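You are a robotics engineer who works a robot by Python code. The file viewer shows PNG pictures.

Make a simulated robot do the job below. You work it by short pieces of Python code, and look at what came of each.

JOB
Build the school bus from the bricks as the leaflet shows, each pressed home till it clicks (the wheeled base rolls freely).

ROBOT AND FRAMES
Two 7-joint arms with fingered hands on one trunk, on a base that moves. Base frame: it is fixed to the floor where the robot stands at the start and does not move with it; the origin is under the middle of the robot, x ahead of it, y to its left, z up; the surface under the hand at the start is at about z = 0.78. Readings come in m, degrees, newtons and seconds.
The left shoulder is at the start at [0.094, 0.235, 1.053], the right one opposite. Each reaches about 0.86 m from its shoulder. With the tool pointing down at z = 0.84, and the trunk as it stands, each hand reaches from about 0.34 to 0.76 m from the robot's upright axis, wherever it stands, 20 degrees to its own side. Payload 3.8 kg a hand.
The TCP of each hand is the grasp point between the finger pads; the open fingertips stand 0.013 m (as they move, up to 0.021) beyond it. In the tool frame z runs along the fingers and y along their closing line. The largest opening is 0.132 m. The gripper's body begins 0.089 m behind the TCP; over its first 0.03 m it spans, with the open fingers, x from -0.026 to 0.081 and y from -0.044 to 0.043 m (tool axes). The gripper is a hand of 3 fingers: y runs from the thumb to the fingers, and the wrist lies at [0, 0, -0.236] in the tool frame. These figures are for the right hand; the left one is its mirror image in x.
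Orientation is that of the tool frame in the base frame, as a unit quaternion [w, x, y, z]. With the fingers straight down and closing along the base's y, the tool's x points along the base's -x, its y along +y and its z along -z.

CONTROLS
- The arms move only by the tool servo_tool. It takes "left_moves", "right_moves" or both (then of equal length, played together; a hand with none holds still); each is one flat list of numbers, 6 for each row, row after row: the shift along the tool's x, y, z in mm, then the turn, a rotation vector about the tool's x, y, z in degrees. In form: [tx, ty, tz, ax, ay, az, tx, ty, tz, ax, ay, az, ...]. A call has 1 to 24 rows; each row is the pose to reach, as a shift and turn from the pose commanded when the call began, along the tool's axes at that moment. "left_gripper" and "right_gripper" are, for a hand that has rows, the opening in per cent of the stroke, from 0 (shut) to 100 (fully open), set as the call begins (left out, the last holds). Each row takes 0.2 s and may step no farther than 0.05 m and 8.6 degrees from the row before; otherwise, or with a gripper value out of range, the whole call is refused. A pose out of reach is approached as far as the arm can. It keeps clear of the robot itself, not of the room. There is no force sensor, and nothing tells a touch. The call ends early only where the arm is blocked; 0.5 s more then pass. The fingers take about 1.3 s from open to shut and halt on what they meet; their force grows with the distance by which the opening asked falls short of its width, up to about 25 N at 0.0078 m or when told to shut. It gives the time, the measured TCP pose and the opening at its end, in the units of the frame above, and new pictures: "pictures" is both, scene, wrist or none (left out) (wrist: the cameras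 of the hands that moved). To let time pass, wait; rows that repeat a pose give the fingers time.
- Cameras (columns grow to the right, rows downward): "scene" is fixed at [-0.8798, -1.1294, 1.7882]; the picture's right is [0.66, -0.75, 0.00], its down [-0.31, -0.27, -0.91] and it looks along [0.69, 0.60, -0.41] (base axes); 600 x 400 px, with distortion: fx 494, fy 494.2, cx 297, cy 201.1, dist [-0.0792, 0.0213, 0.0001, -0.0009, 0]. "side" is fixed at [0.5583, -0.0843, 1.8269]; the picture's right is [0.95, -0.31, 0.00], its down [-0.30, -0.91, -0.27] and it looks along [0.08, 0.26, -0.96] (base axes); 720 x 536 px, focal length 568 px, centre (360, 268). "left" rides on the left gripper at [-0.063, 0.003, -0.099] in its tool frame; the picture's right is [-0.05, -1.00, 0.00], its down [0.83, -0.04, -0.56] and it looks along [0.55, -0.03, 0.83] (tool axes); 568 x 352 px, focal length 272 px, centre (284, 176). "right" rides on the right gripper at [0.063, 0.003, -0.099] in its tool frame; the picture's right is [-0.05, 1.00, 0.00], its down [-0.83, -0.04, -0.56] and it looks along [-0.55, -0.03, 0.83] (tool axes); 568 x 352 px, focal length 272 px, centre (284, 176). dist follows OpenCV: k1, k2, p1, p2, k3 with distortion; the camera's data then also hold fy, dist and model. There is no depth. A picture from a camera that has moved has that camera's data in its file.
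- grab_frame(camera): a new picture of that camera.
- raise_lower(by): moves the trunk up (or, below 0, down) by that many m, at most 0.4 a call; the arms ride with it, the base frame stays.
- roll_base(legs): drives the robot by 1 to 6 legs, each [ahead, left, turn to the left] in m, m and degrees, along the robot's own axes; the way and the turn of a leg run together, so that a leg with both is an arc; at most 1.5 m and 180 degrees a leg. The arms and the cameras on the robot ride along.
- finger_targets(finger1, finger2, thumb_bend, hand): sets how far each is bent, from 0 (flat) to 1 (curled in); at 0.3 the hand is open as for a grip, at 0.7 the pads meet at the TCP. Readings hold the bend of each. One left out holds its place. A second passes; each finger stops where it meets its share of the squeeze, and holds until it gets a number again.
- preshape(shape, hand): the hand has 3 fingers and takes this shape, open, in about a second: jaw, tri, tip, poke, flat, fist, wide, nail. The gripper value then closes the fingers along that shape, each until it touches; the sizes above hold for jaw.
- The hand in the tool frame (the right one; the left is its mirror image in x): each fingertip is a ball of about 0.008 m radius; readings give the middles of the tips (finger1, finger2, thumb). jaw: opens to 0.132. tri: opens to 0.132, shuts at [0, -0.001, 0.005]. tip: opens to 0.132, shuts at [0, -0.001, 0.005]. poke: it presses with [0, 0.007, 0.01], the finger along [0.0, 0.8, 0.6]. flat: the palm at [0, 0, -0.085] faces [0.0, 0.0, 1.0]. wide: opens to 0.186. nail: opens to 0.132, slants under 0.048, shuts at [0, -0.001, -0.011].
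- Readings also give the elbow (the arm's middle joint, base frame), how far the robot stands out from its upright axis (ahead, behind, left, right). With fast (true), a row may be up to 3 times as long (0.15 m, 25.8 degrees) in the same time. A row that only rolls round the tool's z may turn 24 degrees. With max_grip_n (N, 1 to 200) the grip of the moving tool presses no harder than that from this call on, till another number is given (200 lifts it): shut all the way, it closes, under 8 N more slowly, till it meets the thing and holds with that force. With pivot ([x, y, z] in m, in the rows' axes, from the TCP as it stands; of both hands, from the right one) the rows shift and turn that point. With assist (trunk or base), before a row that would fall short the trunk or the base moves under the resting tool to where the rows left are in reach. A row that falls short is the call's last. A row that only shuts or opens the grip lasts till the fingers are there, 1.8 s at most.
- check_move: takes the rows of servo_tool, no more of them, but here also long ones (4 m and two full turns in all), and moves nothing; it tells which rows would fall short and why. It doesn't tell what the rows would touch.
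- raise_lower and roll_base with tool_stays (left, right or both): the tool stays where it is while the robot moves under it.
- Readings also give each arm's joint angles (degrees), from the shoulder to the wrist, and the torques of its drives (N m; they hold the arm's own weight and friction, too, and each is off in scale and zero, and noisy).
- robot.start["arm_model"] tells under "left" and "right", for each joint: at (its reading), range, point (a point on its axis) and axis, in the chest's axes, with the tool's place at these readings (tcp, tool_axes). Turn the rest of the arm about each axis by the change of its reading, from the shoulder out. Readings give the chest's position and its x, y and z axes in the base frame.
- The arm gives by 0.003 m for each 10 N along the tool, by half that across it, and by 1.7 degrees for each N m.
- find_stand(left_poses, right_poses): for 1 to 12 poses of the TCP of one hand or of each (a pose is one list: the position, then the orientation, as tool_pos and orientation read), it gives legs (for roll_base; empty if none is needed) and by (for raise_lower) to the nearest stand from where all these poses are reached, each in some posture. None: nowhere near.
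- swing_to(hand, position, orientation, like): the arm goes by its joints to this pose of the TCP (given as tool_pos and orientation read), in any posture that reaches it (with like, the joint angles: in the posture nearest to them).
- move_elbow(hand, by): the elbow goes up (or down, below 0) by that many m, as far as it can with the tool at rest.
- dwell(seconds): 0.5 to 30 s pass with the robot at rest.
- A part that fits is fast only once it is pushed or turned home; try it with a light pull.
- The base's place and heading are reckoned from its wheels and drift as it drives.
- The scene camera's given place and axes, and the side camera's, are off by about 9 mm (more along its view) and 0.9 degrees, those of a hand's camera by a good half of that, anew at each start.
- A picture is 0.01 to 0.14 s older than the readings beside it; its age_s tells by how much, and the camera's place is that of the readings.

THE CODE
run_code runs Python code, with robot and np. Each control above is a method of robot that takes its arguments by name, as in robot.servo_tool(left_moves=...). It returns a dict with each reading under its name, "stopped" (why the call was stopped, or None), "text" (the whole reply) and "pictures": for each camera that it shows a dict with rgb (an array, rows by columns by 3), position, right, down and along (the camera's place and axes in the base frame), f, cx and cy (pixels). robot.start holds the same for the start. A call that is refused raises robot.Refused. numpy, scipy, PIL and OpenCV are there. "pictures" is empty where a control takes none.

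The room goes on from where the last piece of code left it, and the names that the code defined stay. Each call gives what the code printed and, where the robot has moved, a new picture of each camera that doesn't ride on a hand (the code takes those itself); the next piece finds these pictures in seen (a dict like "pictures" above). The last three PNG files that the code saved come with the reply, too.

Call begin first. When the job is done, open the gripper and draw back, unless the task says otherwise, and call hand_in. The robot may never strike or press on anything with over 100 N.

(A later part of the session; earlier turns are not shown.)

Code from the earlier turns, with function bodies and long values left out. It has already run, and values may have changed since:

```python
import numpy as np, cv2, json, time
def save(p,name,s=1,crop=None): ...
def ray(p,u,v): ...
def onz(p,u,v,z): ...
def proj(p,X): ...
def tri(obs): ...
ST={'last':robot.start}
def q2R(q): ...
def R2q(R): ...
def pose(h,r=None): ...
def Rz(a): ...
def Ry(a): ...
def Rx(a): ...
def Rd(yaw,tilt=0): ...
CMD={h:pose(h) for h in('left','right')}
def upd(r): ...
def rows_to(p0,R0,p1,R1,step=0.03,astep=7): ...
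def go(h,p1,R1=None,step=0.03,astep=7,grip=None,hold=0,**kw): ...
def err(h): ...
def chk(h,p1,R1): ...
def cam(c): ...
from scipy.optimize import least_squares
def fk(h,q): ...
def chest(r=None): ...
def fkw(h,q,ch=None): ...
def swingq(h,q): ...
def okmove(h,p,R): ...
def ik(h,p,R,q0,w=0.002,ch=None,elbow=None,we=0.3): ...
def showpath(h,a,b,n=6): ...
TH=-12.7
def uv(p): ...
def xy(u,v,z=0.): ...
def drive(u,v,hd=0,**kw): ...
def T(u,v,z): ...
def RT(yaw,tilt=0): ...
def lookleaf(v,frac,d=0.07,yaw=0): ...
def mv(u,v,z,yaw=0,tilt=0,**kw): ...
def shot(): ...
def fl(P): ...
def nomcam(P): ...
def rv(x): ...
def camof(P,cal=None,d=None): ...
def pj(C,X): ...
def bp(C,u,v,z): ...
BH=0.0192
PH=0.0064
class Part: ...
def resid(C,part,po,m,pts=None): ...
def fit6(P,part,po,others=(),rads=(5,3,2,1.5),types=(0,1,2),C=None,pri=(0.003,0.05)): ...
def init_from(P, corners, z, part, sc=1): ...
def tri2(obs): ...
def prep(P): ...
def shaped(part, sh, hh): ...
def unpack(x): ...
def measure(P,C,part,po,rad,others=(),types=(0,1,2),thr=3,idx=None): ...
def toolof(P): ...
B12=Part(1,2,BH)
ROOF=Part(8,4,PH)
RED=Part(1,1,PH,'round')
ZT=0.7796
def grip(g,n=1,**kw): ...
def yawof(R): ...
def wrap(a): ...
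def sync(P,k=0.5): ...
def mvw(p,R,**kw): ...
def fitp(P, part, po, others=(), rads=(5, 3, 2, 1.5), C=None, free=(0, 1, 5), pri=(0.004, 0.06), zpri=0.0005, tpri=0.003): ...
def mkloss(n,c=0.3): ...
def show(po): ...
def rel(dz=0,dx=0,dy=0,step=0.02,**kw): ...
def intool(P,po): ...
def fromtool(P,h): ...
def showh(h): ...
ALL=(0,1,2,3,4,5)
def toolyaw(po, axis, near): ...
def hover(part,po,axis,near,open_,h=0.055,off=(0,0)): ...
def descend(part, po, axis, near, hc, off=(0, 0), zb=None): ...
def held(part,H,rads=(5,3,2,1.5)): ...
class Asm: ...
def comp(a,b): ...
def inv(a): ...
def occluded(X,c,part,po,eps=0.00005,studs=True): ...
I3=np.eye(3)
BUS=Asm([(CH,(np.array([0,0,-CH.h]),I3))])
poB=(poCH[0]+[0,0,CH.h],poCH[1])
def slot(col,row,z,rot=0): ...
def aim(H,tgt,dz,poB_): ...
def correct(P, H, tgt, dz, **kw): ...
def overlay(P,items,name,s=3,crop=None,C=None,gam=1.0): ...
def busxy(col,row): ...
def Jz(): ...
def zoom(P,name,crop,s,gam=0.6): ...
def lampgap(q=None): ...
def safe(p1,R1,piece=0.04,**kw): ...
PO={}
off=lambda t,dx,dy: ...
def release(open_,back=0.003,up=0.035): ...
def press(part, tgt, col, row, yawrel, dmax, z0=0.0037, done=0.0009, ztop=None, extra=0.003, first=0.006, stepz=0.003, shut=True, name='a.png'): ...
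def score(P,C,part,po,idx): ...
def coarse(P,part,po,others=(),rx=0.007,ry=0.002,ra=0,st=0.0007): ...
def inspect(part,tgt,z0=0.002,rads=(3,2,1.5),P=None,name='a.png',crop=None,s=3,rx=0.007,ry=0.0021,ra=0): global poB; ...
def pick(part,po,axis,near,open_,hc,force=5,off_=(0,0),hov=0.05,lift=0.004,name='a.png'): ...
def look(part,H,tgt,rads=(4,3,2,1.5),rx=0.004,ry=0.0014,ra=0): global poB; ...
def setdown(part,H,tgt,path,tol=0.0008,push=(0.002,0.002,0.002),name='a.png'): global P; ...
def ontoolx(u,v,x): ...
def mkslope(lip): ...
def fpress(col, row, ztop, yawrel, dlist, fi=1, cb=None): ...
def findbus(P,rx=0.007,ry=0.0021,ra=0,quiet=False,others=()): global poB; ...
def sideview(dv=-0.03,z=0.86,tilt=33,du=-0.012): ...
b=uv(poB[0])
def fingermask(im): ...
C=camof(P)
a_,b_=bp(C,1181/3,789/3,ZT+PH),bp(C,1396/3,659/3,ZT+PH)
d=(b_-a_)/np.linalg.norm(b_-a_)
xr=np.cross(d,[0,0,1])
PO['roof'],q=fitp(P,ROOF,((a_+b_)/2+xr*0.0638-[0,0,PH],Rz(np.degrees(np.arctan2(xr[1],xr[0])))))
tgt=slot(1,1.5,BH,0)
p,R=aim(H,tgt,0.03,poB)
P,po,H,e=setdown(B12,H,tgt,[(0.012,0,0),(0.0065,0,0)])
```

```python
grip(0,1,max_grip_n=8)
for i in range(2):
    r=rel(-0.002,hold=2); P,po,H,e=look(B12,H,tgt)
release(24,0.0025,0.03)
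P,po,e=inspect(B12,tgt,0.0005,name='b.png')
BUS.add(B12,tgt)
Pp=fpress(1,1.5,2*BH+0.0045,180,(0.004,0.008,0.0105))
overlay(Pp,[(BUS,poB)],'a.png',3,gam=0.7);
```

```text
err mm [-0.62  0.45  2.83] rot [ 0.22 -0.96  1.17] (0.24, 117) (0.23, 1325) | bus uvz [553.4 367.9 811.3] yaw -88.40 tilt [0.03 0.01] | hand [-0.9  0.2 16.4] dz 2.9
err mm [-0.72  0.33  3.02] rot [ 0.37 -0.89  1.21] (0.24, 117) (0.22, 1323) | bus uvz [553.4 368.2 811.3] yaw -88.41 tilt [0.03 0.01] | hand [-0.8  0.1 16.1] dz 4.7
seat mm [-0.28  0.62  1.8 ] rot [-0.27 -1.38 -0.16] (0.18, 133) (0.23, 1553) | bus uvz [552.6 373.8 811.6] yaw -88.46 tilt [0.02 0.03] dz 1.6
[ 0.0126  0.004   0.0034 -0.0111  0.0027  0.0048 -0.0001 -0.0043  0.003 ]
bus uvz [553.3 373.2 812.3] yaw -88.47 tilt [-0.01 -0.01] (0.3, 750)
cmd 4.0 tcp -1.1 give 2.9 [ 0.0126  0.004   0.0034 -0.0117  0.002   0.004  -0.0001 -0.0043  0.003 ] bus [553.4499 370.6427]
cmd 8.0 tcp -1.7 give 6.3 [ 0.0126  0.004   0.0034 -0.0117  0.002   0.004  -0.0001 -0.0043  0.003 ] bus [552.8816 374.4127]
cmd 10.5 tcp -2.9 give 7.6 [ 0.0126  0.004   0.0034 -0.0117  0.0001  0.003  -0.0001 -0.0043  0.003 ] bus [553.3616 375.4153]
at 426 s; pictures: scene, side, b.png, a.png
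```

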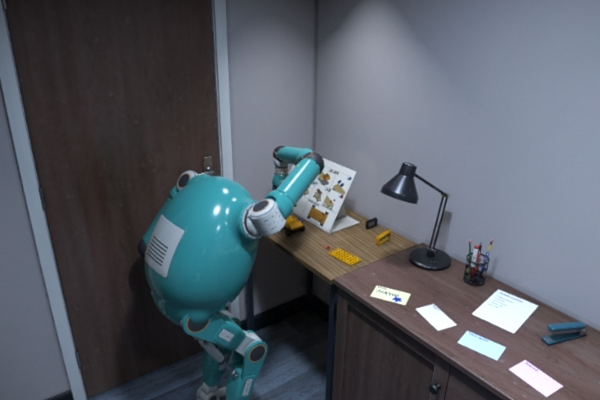

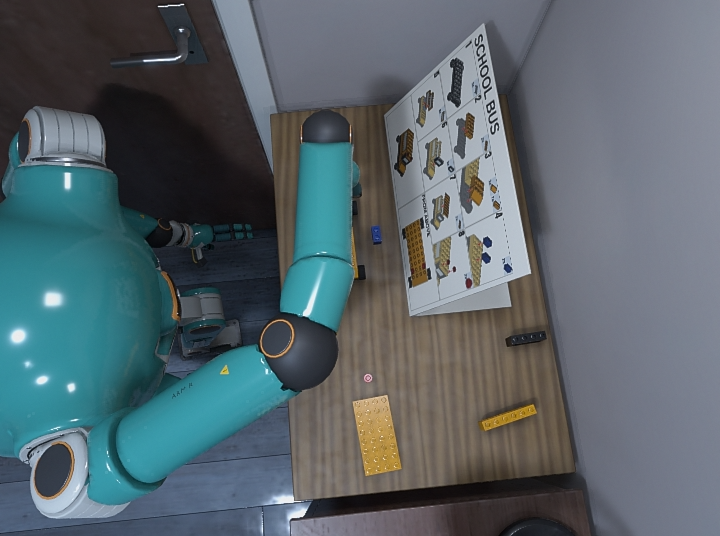

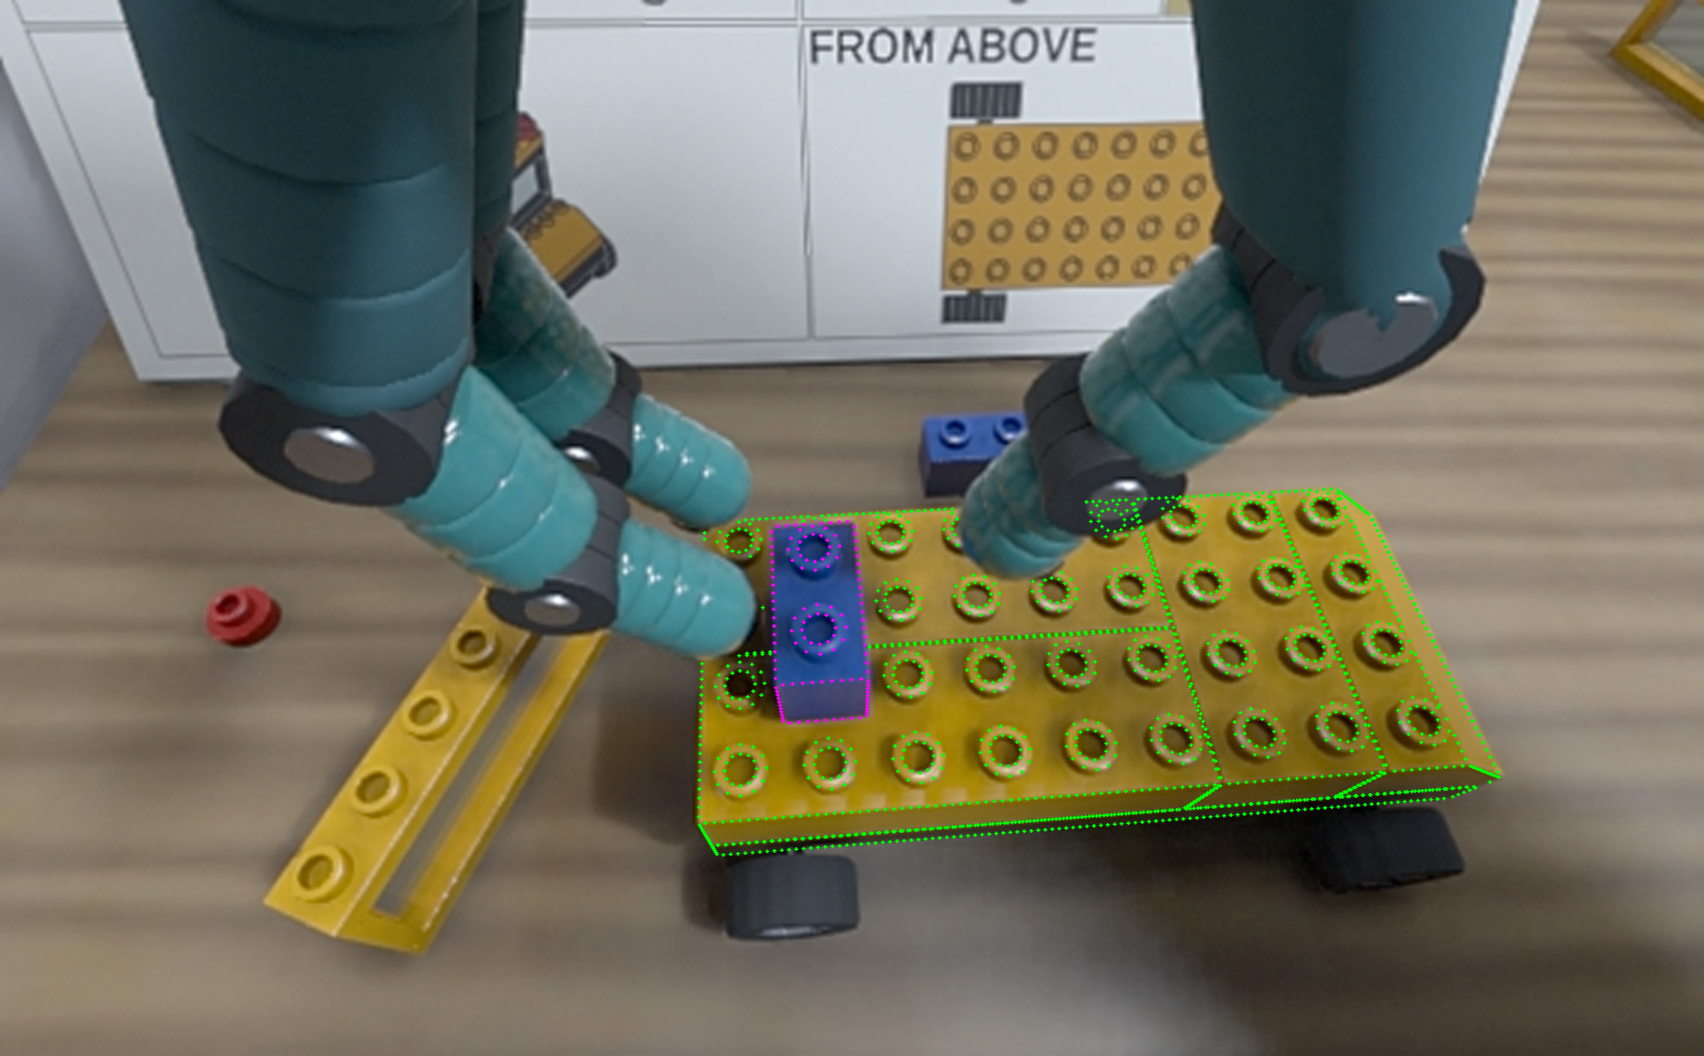

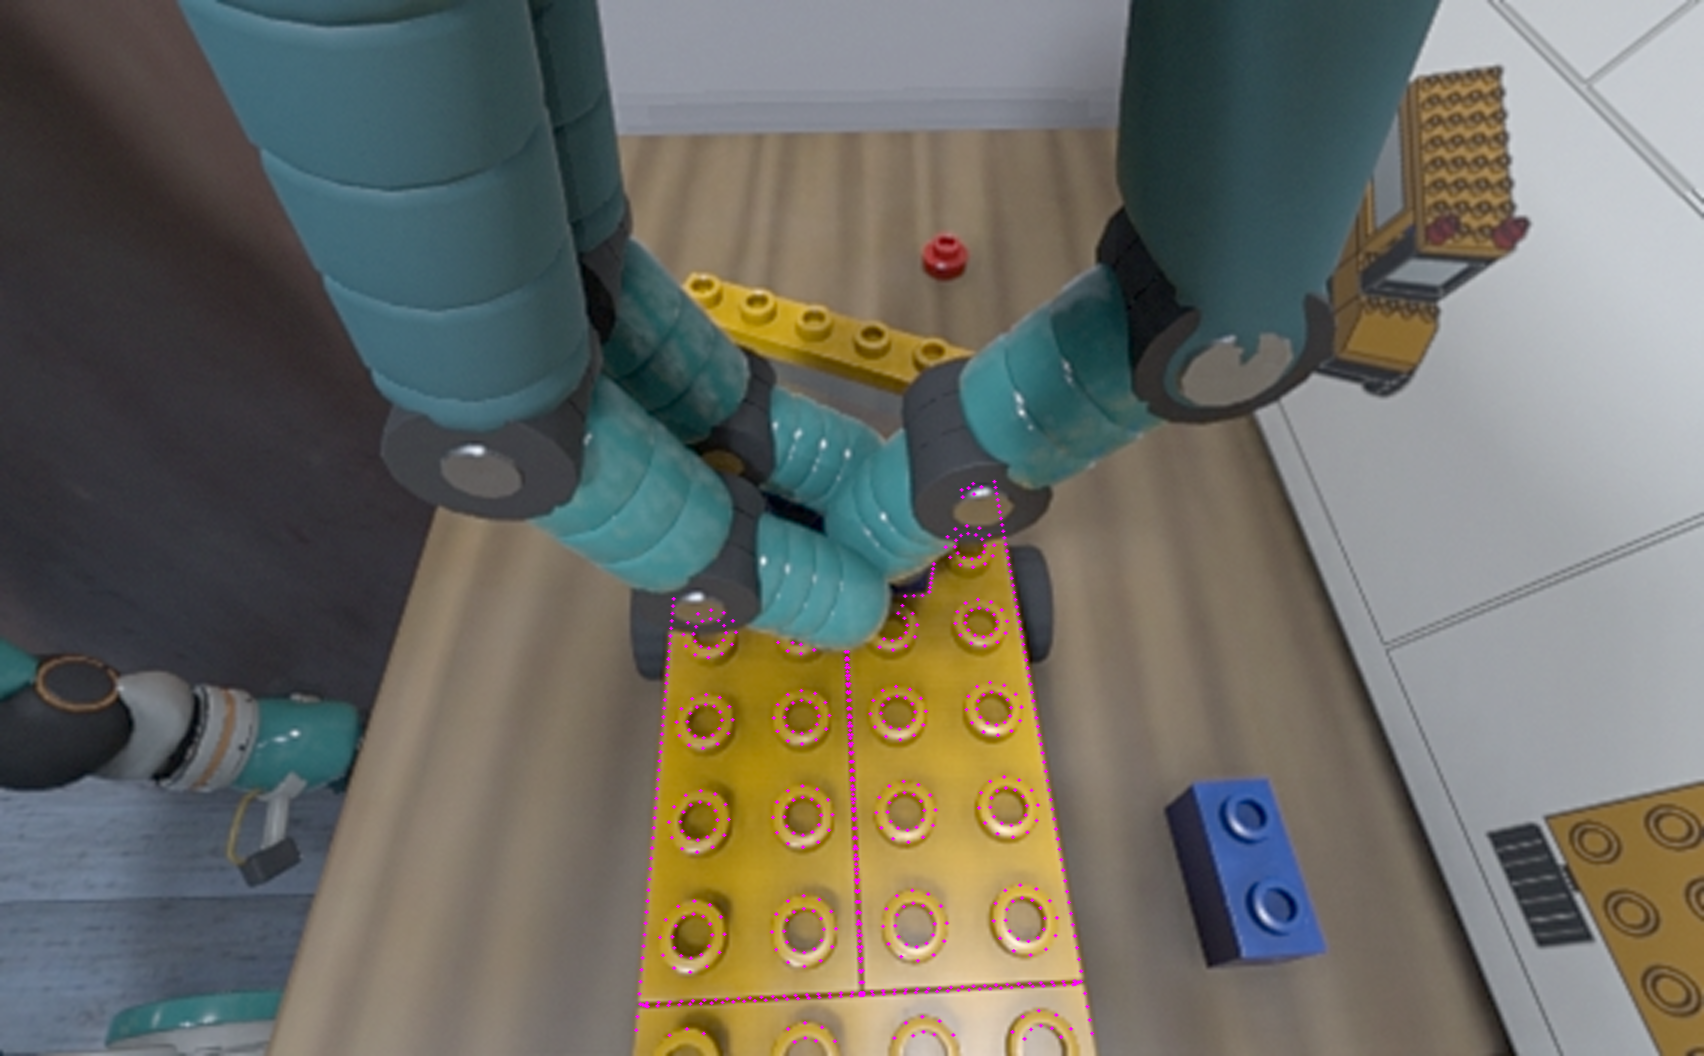

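```python
def gapfit(P,k,z0=0.0005,rads=(3,2,1.5)):
    # height and tilt of item k of the bus, with its x, y held at the slot
    part,t=BUS.items[k]; rest=Asm([it for j,it in enumerate(BUS.items) if j!=k%len(BUS.items)])
    C=camof(P); b,q2=fitp(P,rest,poB,others=[(part,comp(poB,t))],rads=(2,1.5),free=ALL,pri=(0.002,0.005))
    mk=lambda x:comp(b,(t[0]+[0,0,x[0]],rv([x[1],x[2],0])@t[1])); x=np.array([z0,0,0])
    for rad in rads:
        m=measure(P,C,part,mk(x),rad,[(rest,b)])
        x=least_squares(lambda x:np.r_[resid(C,part,mk(x),m)*m['w'],0.6*x/[0.004,0.03,0.03]],x,loss=mkloss(3),x_scale=[1e-3,1e-2,1e-2]).x
    print('item',k,'gap %.2f mm tilt'%(x[0]*1000),np.degrees(x[1:]).round(2),round(float(np.median(np.abs(resid(C,part,mk(x),m)))),2),len(m['w'])); return x
rel(0.005); grip(100,1)
P=sideview(dv=0.015,z=0.88,tilt=30); gapfit(P,-1); 
for k in (2,3,4): gapfit(P,k)
zoom(P,'a.png',(100,150,420,330),5,0.7)
```

```text
bus uvz [553.3 373.7 812. ] yaw -88.40 tilt [0.02 0.02] (0.27, 1709)
item -1 gap 0.13 mm tilt [0.01 0.24] 0.29 124
item 2 gap 0.11 mm tilt [0.   0.18] 0.22 372
item 3 gap -0.14 mm tilt [0.01 0.05] 0.3 216
item 4 gap 0.85 mm tilt [ 0.41 -1.62] 0.34 223
at 432 s; pictures: scene, side, a.png
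```

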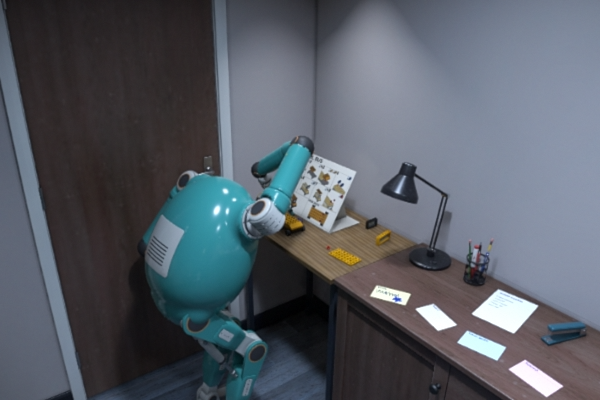

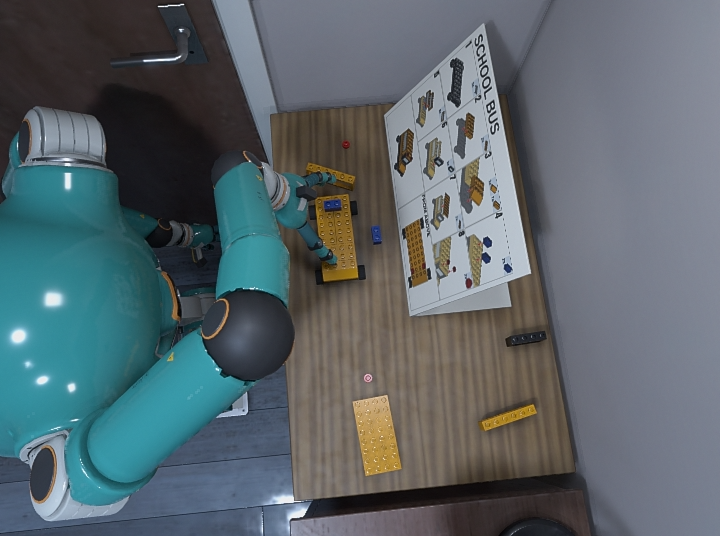

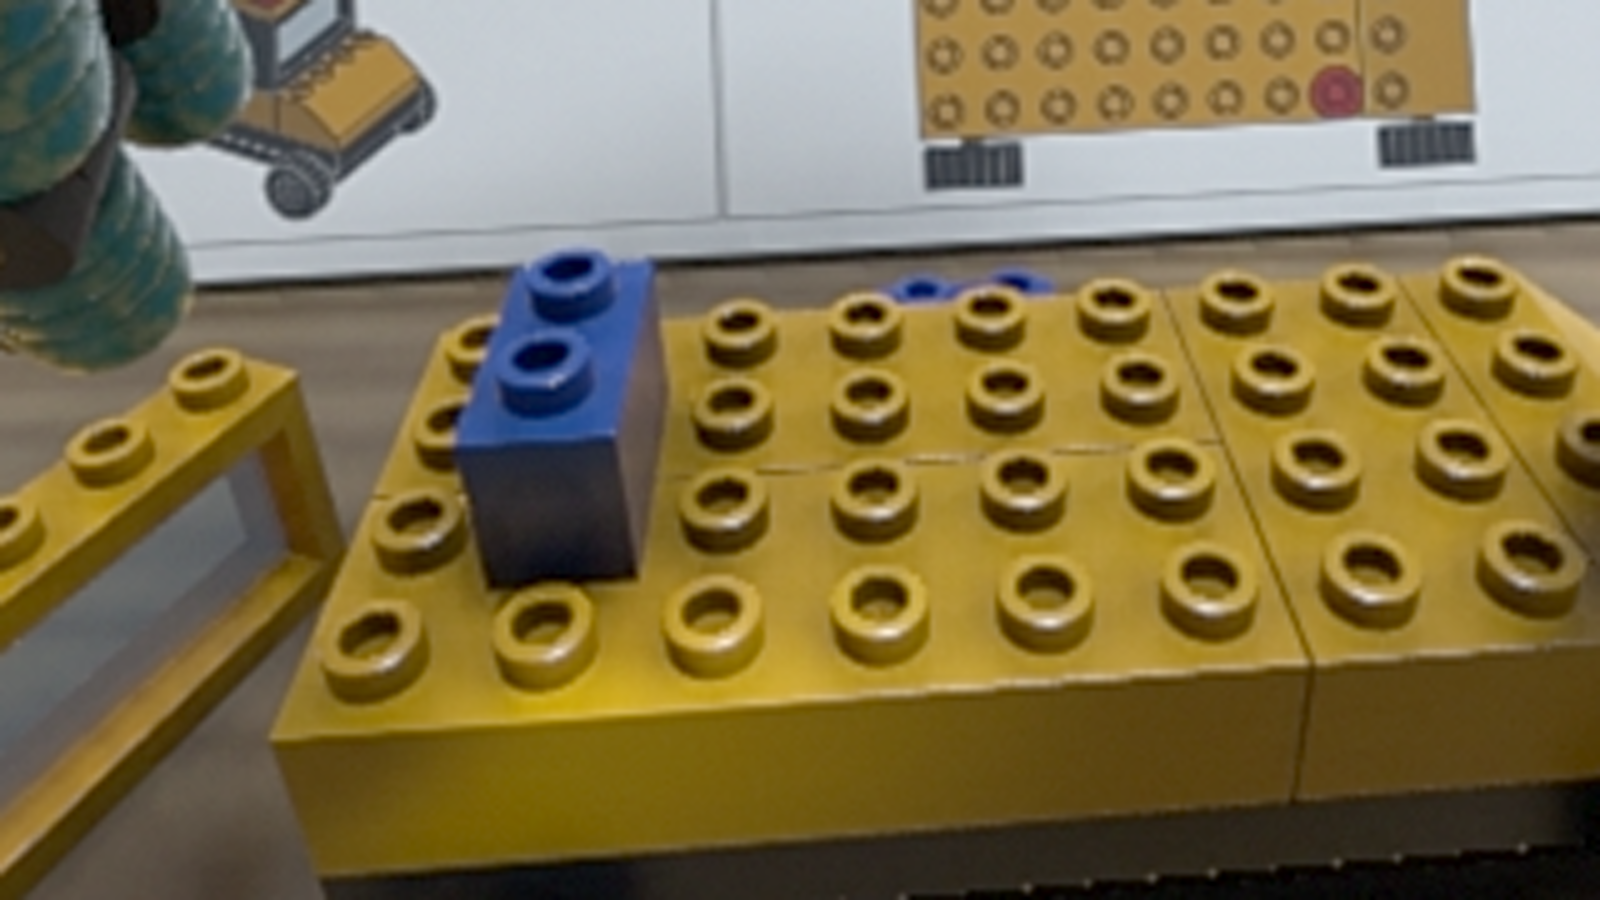

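```python
mv(0.60,0.385,0.90,0,0,grip=36); r=mv(0.63,0.385,0.86,0,0,hold=2)
P=shot(); sync(P,0.8); findbus(P); save(fl(P),'a.png',3)
```

```text
bus uvz [553.6 373.5 811.8] yaw -88.43 tilt [-0.01  0.01] (0.27, 505)
at 435 s; pictures: scene, side, a.png
```

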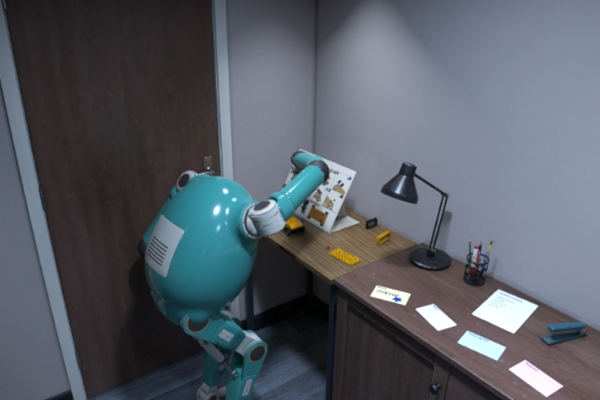

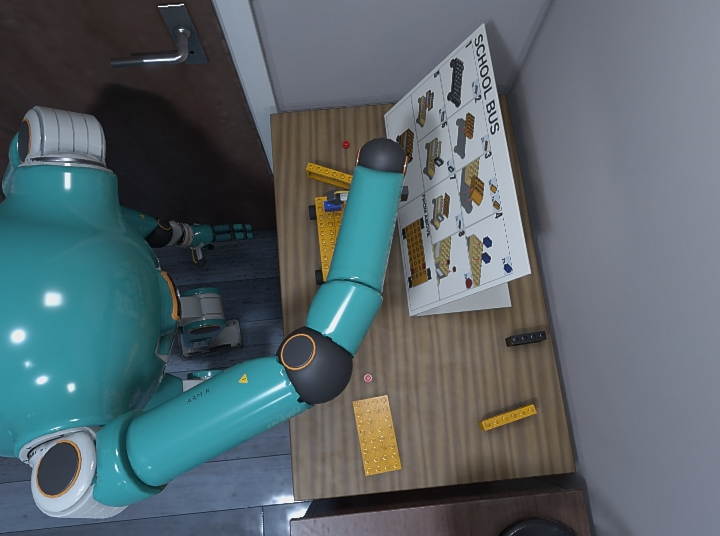

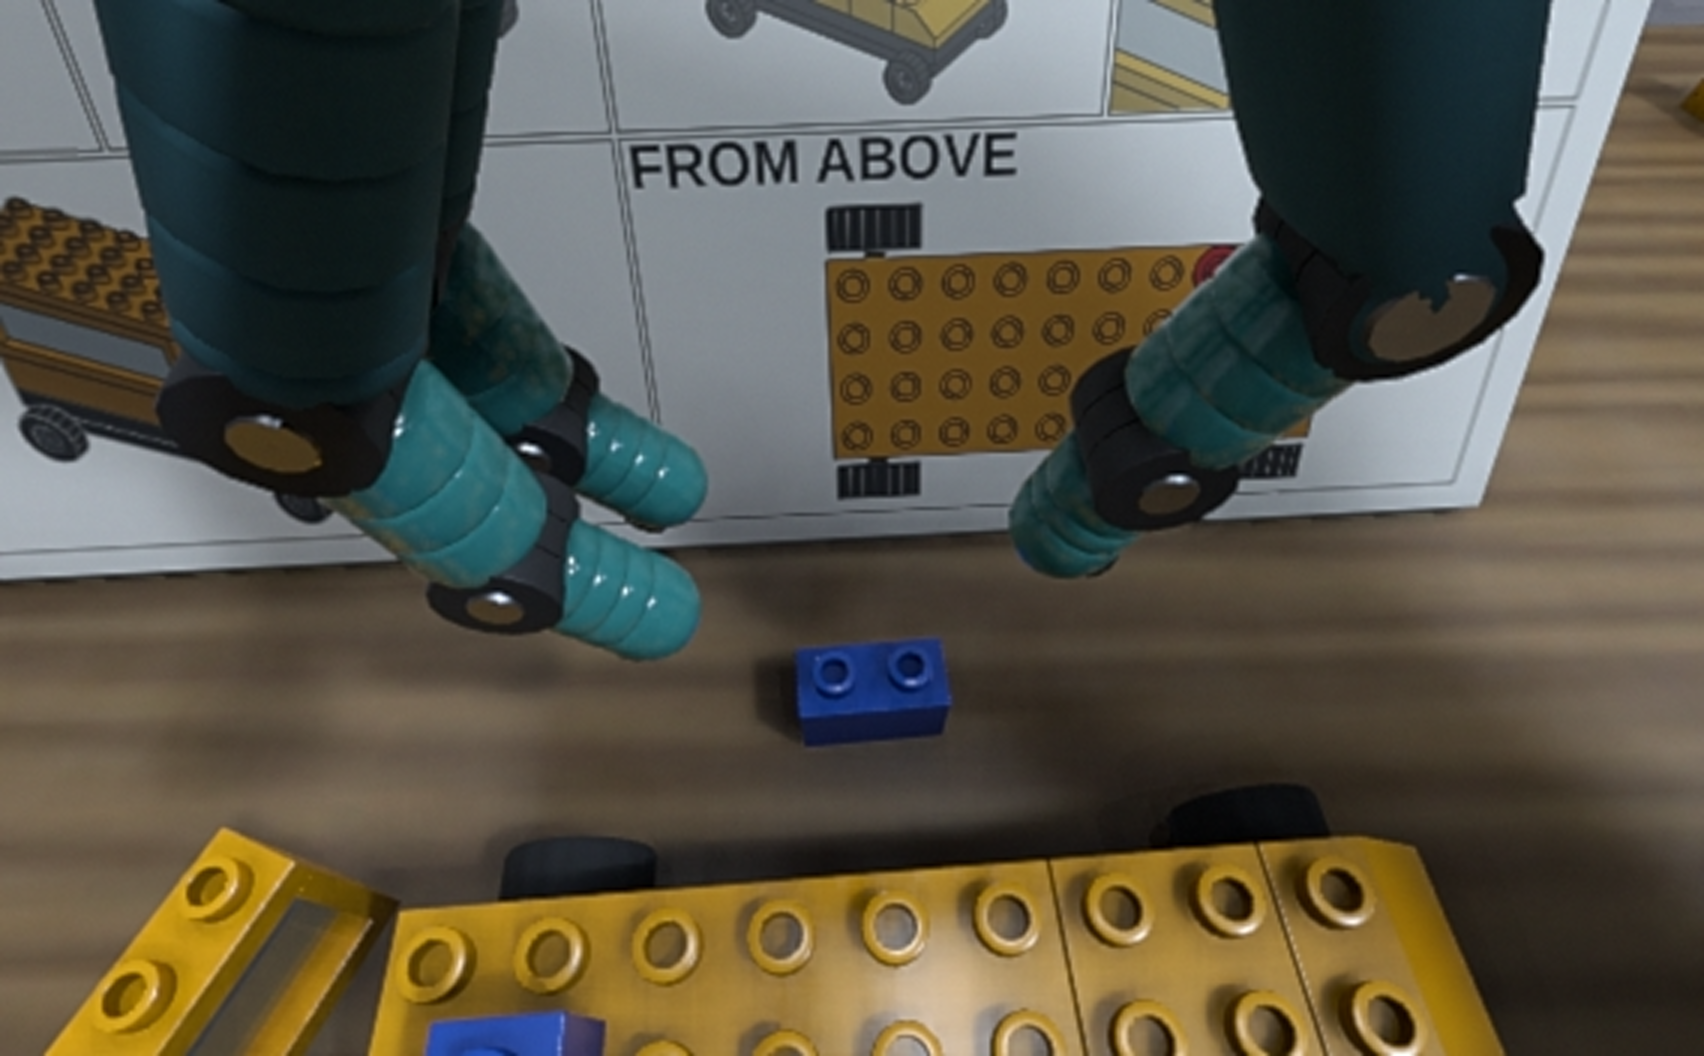

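```python
PO['blue1'],q=fitp(P,B12,init_from(P,[(798,714),(796,648),(942,638),(951,704)],ZT+BH,B12,3)); print(show(PO['blue1']),q)
P,po,H=pick(B12,PO['blue1'],1,0,34,0.0132,force=3,hov=0.045); print(ST['last']['right_fingertips'])
upd(robot.dwell(seconds=1.5)); P,po,H=held(B12,H)
```

```text
uvz [630.5 381.7 779.3] yaw 2.49 tilt [-0.09 -0.02] (0.23, 146)
hover uvz [630.6 382.  779.3] yaw 2.56 tilt [-0.18 -0.03] (0.2, 141) lamp 0.212
down in tool [ 0.99 -0.15 18.28] up [0.32 0.02] xaxis [-1.     -0.0037 -0.0056] (0.23, 138)
t 437.4 w 0.0457 in tool [ 1.12 -0.28 16.61] up [ 1.2  -0.17] xaxis [-0.9998 -0.0011 -0.0209] (0.2, 137)
t 438.7 w 0.0293 in tool [ 1.65  0.15 16.51] up [ 1.17 -0.53] xaxis [-0.9992  0.0349 -0.0208] (0.19, 122)
t 439.4 w 0.0288 in tool [ 1.78  1.02 16.27] up [1.42 0.45] xaxis [-0.9957  0.089  -0.0239] (0.17, 117)
[[0.0113, 0.0229, 0.0053], [-0.0117, 0.019, 0.0048], [0.001, -0.0229, 0.0026]]
t 440.9 w 0.0288 in tool [ 1.87  1.09 16.14] up [1.4 0.3] xaxis [-0.9956  0.0902 -0.0238] (0.18, 117)
at 441 s; pictures: scene, side, a.png
```

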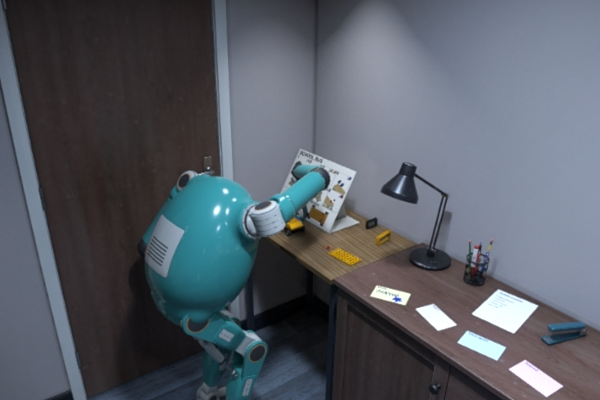

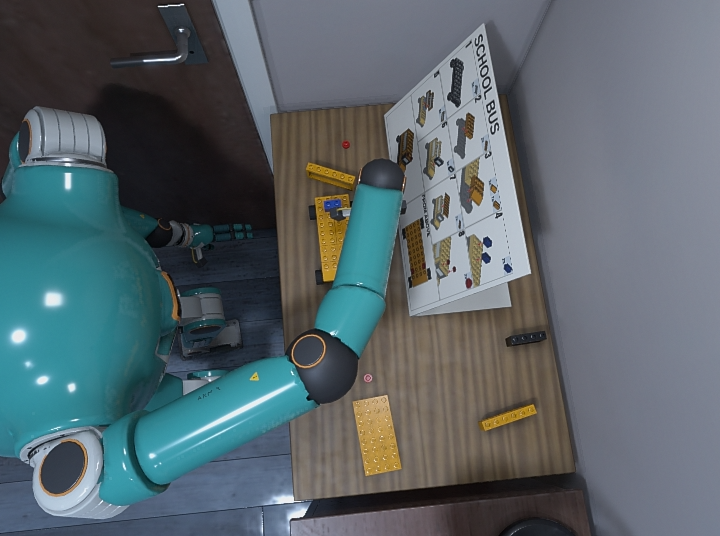

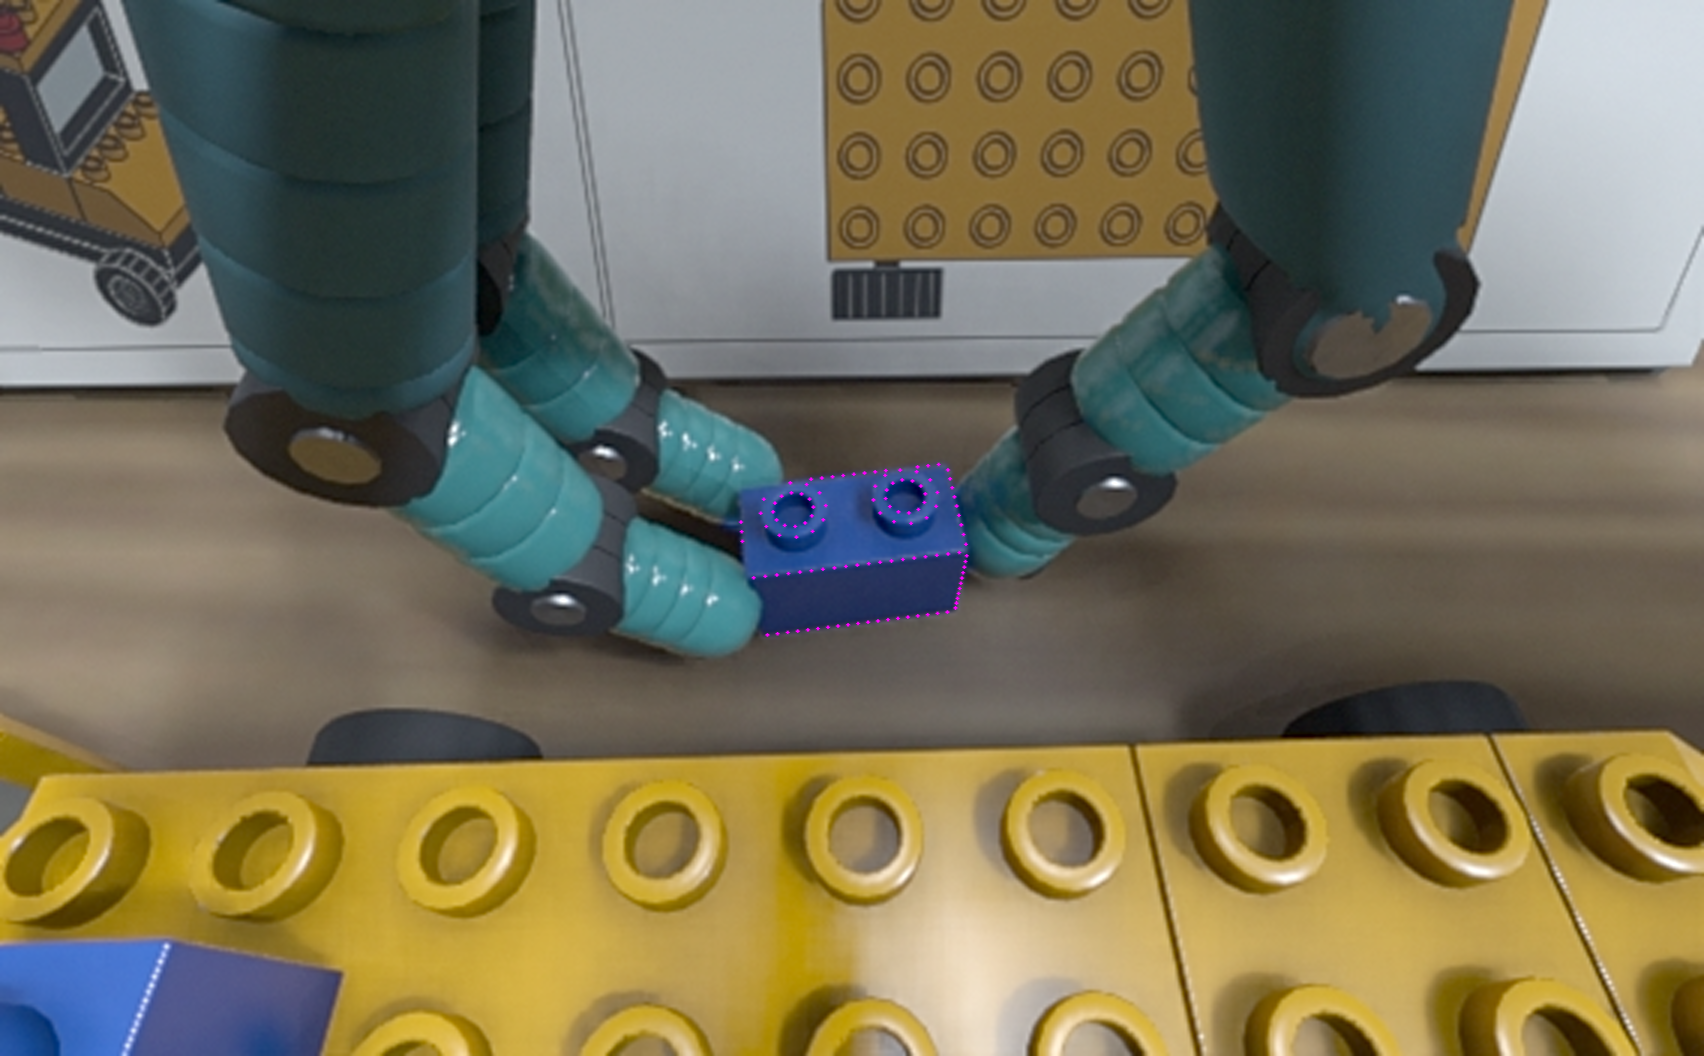

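```python
p,R=CMD['right']; go('right',[p[0],p[1],0.885],R,step=0.012)
P,po,H=held(B12,H)
tgt=slot(4,1.5,BH,180)
p,R=aim(H,tgt,0.036,poB); print(uv(p),wrap(yawof(R)-TH+180))
mvw(p,CMD['right'][1],step=0.02); r=mvw(p,R,step=0.025,astep=5,hold=2)
P,po,H,e=look(B12,H,tgt,rads=(5,3,2,1.5),rx=0.006,ry=0.003); sync(P,0.8)
P,po,H,e=setdown(B12,H,tgt,[(0.012,0,0),(0.007,0,0)])
```

```text
t 442.7 w 0.0288 in tool [ 1.26  1.   17.28] up [1.35 0.47] xaxis [-0.9954  0.0926 -0.0227] (0.18, 119)
[0.5546 0.3831 0.8842] 86.26963019622684
err mm [-0.42  2.28 35.6 ] rot [ 1.08 -2.37 -0.63] (0.32, 110) (0.28, 913) | bus uvz [553.  373.7 812.1] yaw -88.55 tilt [-0.  0.] | hand [ 1.1  0.7 17.9] dz 0.5
err mm [ 1.78  0.61 13.26] rot [-0.25 -1.04  0.23] (0.35, 106) (0.28, 943) | bus uvz [552.6 372.7 811.3] yaw -88.52 tilt [0.01 0.03] | hand [ 2.6  0.7 16.4] dz -0.9
err mm [-0.13 -0.66  8.  ] rot [-0.11  3.85 -0.04] (0.18, 106) (0.27, 922) | bus uvz [553.5 373.3 811.5] yaw -88.46 tilt [0.01 0.03] | hand [ 2.2  0.8 15.5] dz -0.6
err mm [-0.14 -0.68  5.94] rot [-0.36  3.97 -0.09] (0.18, 106) (0.27, 926) | bus uvz [553.5 373.5 811.6] yaw -88.44 tilt [0.   0.01] | hand [ 2.1  0.9 15.6] dz -0.4
err mm [-0.34 -0.08  3.61] rot [ 0.14  4.39 -0.11] (0.21, 109) (0.25, 941) | bus uvz [553.4 373.2 811.1] yaw -88.44 tilt [0.   0.01] | hand [ 1.5  0.4 16. ] dz -0.8
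err mm [-0.54 -0.15  3.04] rot [-0.41  6.29  0.11] (0.21, 108) (0.27, 944) | bus uvz [553.9 373.6 812.4] yaw -88.50 tilt [0.01 0.02] | hand [ 1.   0.6 15.7] dz 1.5
at 452 s; pictures: scene, side, a.png
```

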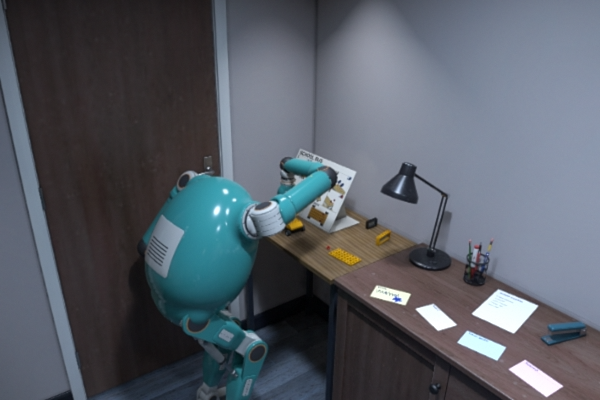

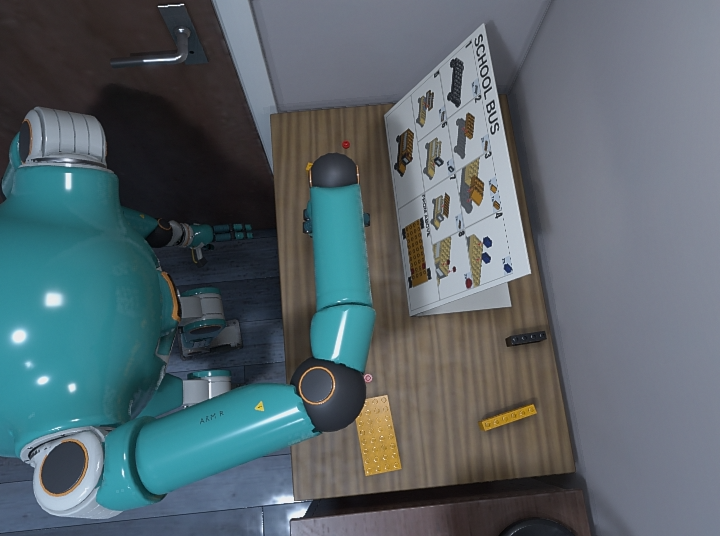

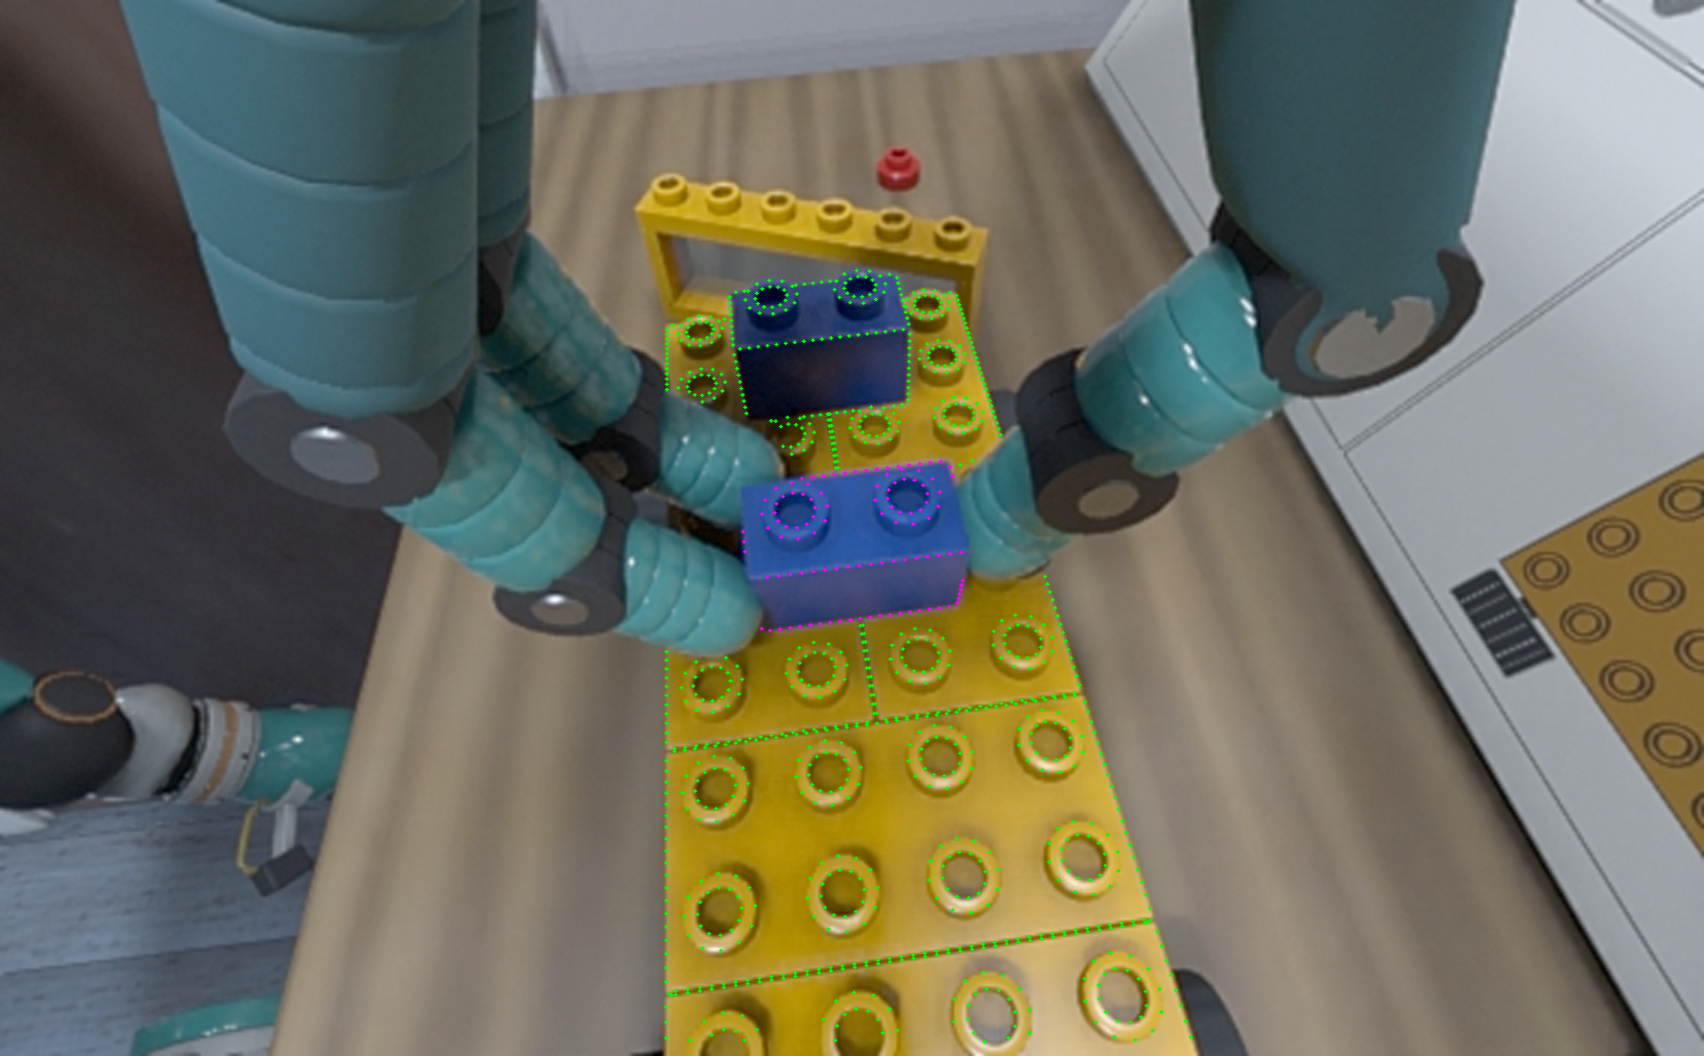

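```python
print('tool tilt',np.degrees(uv(-CMD['right'][1][:,2])[:2]))
p,R=CMD['right']; ax=poB[1][:,1]; Rc=rv(-ax*np.radians(4.0)); piv=p+R@H[0]
go('right',piv+Rc@(p-piv)+[0,0,0.001],Rc@R,astep=1.5,hold=2); P,po,H,e=look(B12,H,tgt)
rel(-0.002,hold=2); P,po,H,e=look(B12,H,tgt)
overlay(P,[(B12,po),(BUS,poB)],'a.png',7,(200,80,380,250),gam=0.7);
```

```text
tool tilt [ 1.5388 -1.7977]
err mm [-0.53  0.53  2.74] rot [ 1.11  5.11 -0.48] (0.21, 112) (0.27, 962) | bus uvz [552.5 374.9 811.5] yaw -88.38 tilt [0. 0.] | hand [ 0.4 -0.2 16.2] dz -0.1
err mm [-0.53  0.49  2.86] rot [ 1.07  5.01 -0.6 ] (0.24, 112) (0.28, 961) | bus uvz [553.  375.4 811.3] yaw -88.41 tilt [-0.    0.03] | hand [ 0.4 -0.  15.9] dz 1.5
at 453 s; pictures: scene, side, a.png
```

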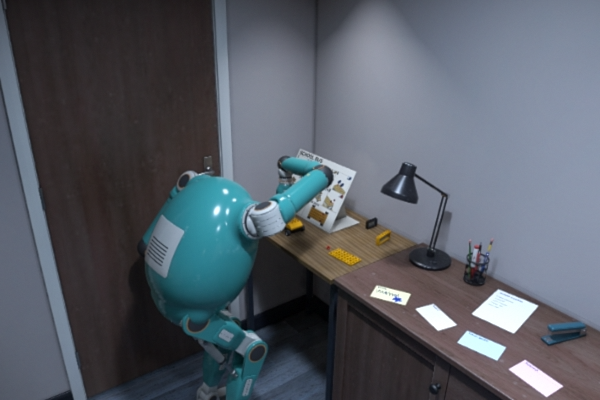

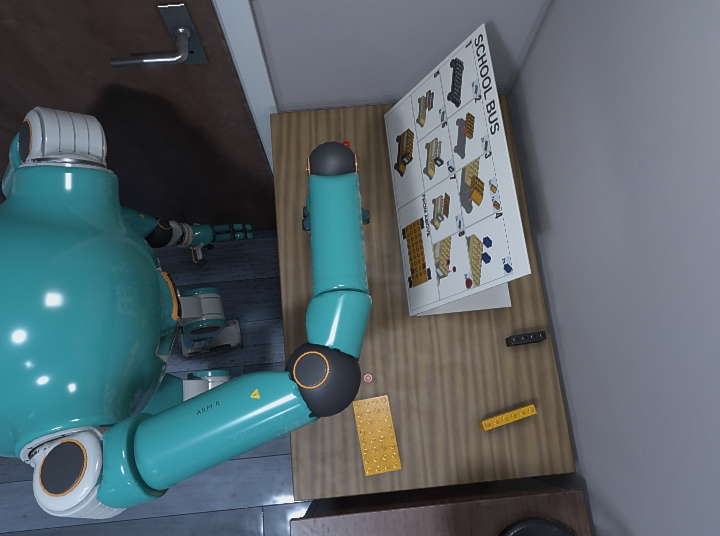

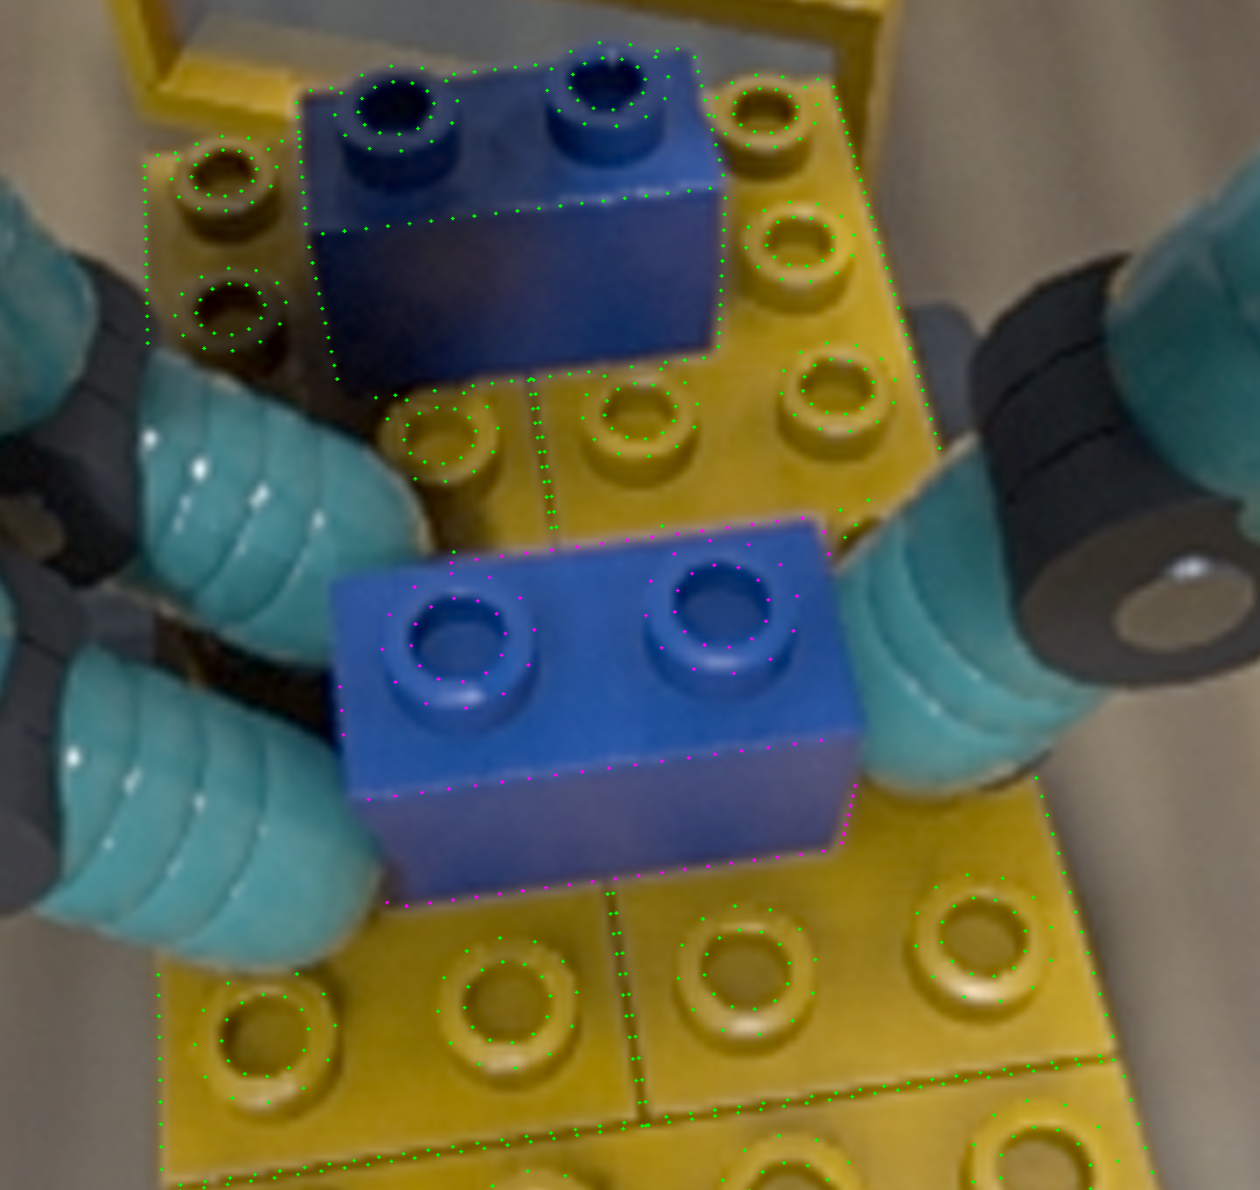

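```python
release(36,0.001,0.03)
P,po,e=inspect(B12,tgt,0.0025,name='b.png',rads=(5,3,2,1.5),crop=(180,90,400,290),s=5)
BUS.add(B12,tgt)
if abs(e[0][0])<0.002 and abs(e[0][1])<0.002:
    Pp=fpress(3.95,1.5,2*BH+0.0045+0.003,180,(0.003,0.007,0.011,0.014))
    rel(0.005); grip(100,1)
    P=sideview(dv=0.015,z=0.88,tilt=30); gapfit(P,-1); gapfit(P,-2)
    zoom(P,'a.png',(100,150,420,330),5,0.7)
```

```text
seat mm [ 0.2  -0.63  4.44] rot [-1.57  5.34  0.27] (0.17, 144) (0.28, 1146) | bus uvz [553.  375.3 811.8] yaw -88.39 tilt [-0.01  0.  ] dz -0.5
[ 0.0114  0.0032  0.0042 -0.0124  0.0026  0.004  -0.0004 -0.0051  0.0028]
bus uvz [553.1 376.4 811.8] yaw -88.34 tilt [-0.01  0.02] (0.3, 888)
cmd 3.0 tcp -2.4 give 0.6 [ 0.0119  0.0015  0.0045 -0.0124  0.0026  0.004  -0.0004 -0.0051  0.0028] bus [552.7954 382.2908]
cmd 7.0 tcp -4.1 give 2.9 [ 0.0119  0.0015  0.0045 -0.0124  0.0026  0.004  -0.0004 -0.0051  0.0028] bus [552.9657 384.4693]
cmd 11.0 tcp -5.1 give 5.9 [ 0.0119  0.0015  0.0045 -0.012   0.0012  0.0028 -0.0004 -0.0051  0.0028] bus [553.1398 385.0493]
cmd 14.0 tcp -5.1 give 8.9 [ 0.0119  0.0015  0.0045 -0.012   0.0012  0.0028 -0.0004 -0.0051  0.0028] bus [552.448 385.665]
bus uvz [553.5 385.4 811.6] yaw -88.23 tilt [0.01 0.01] (0.27, 1656)
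item -1 gap 1.44 mm tilt [-0.08  0.27] 0.8 78
item -2 gap 0.06 mm tilt [-0.13  0.14] 0.3 122
at 474 s; pictures: scene, side, b.png, a.png
```

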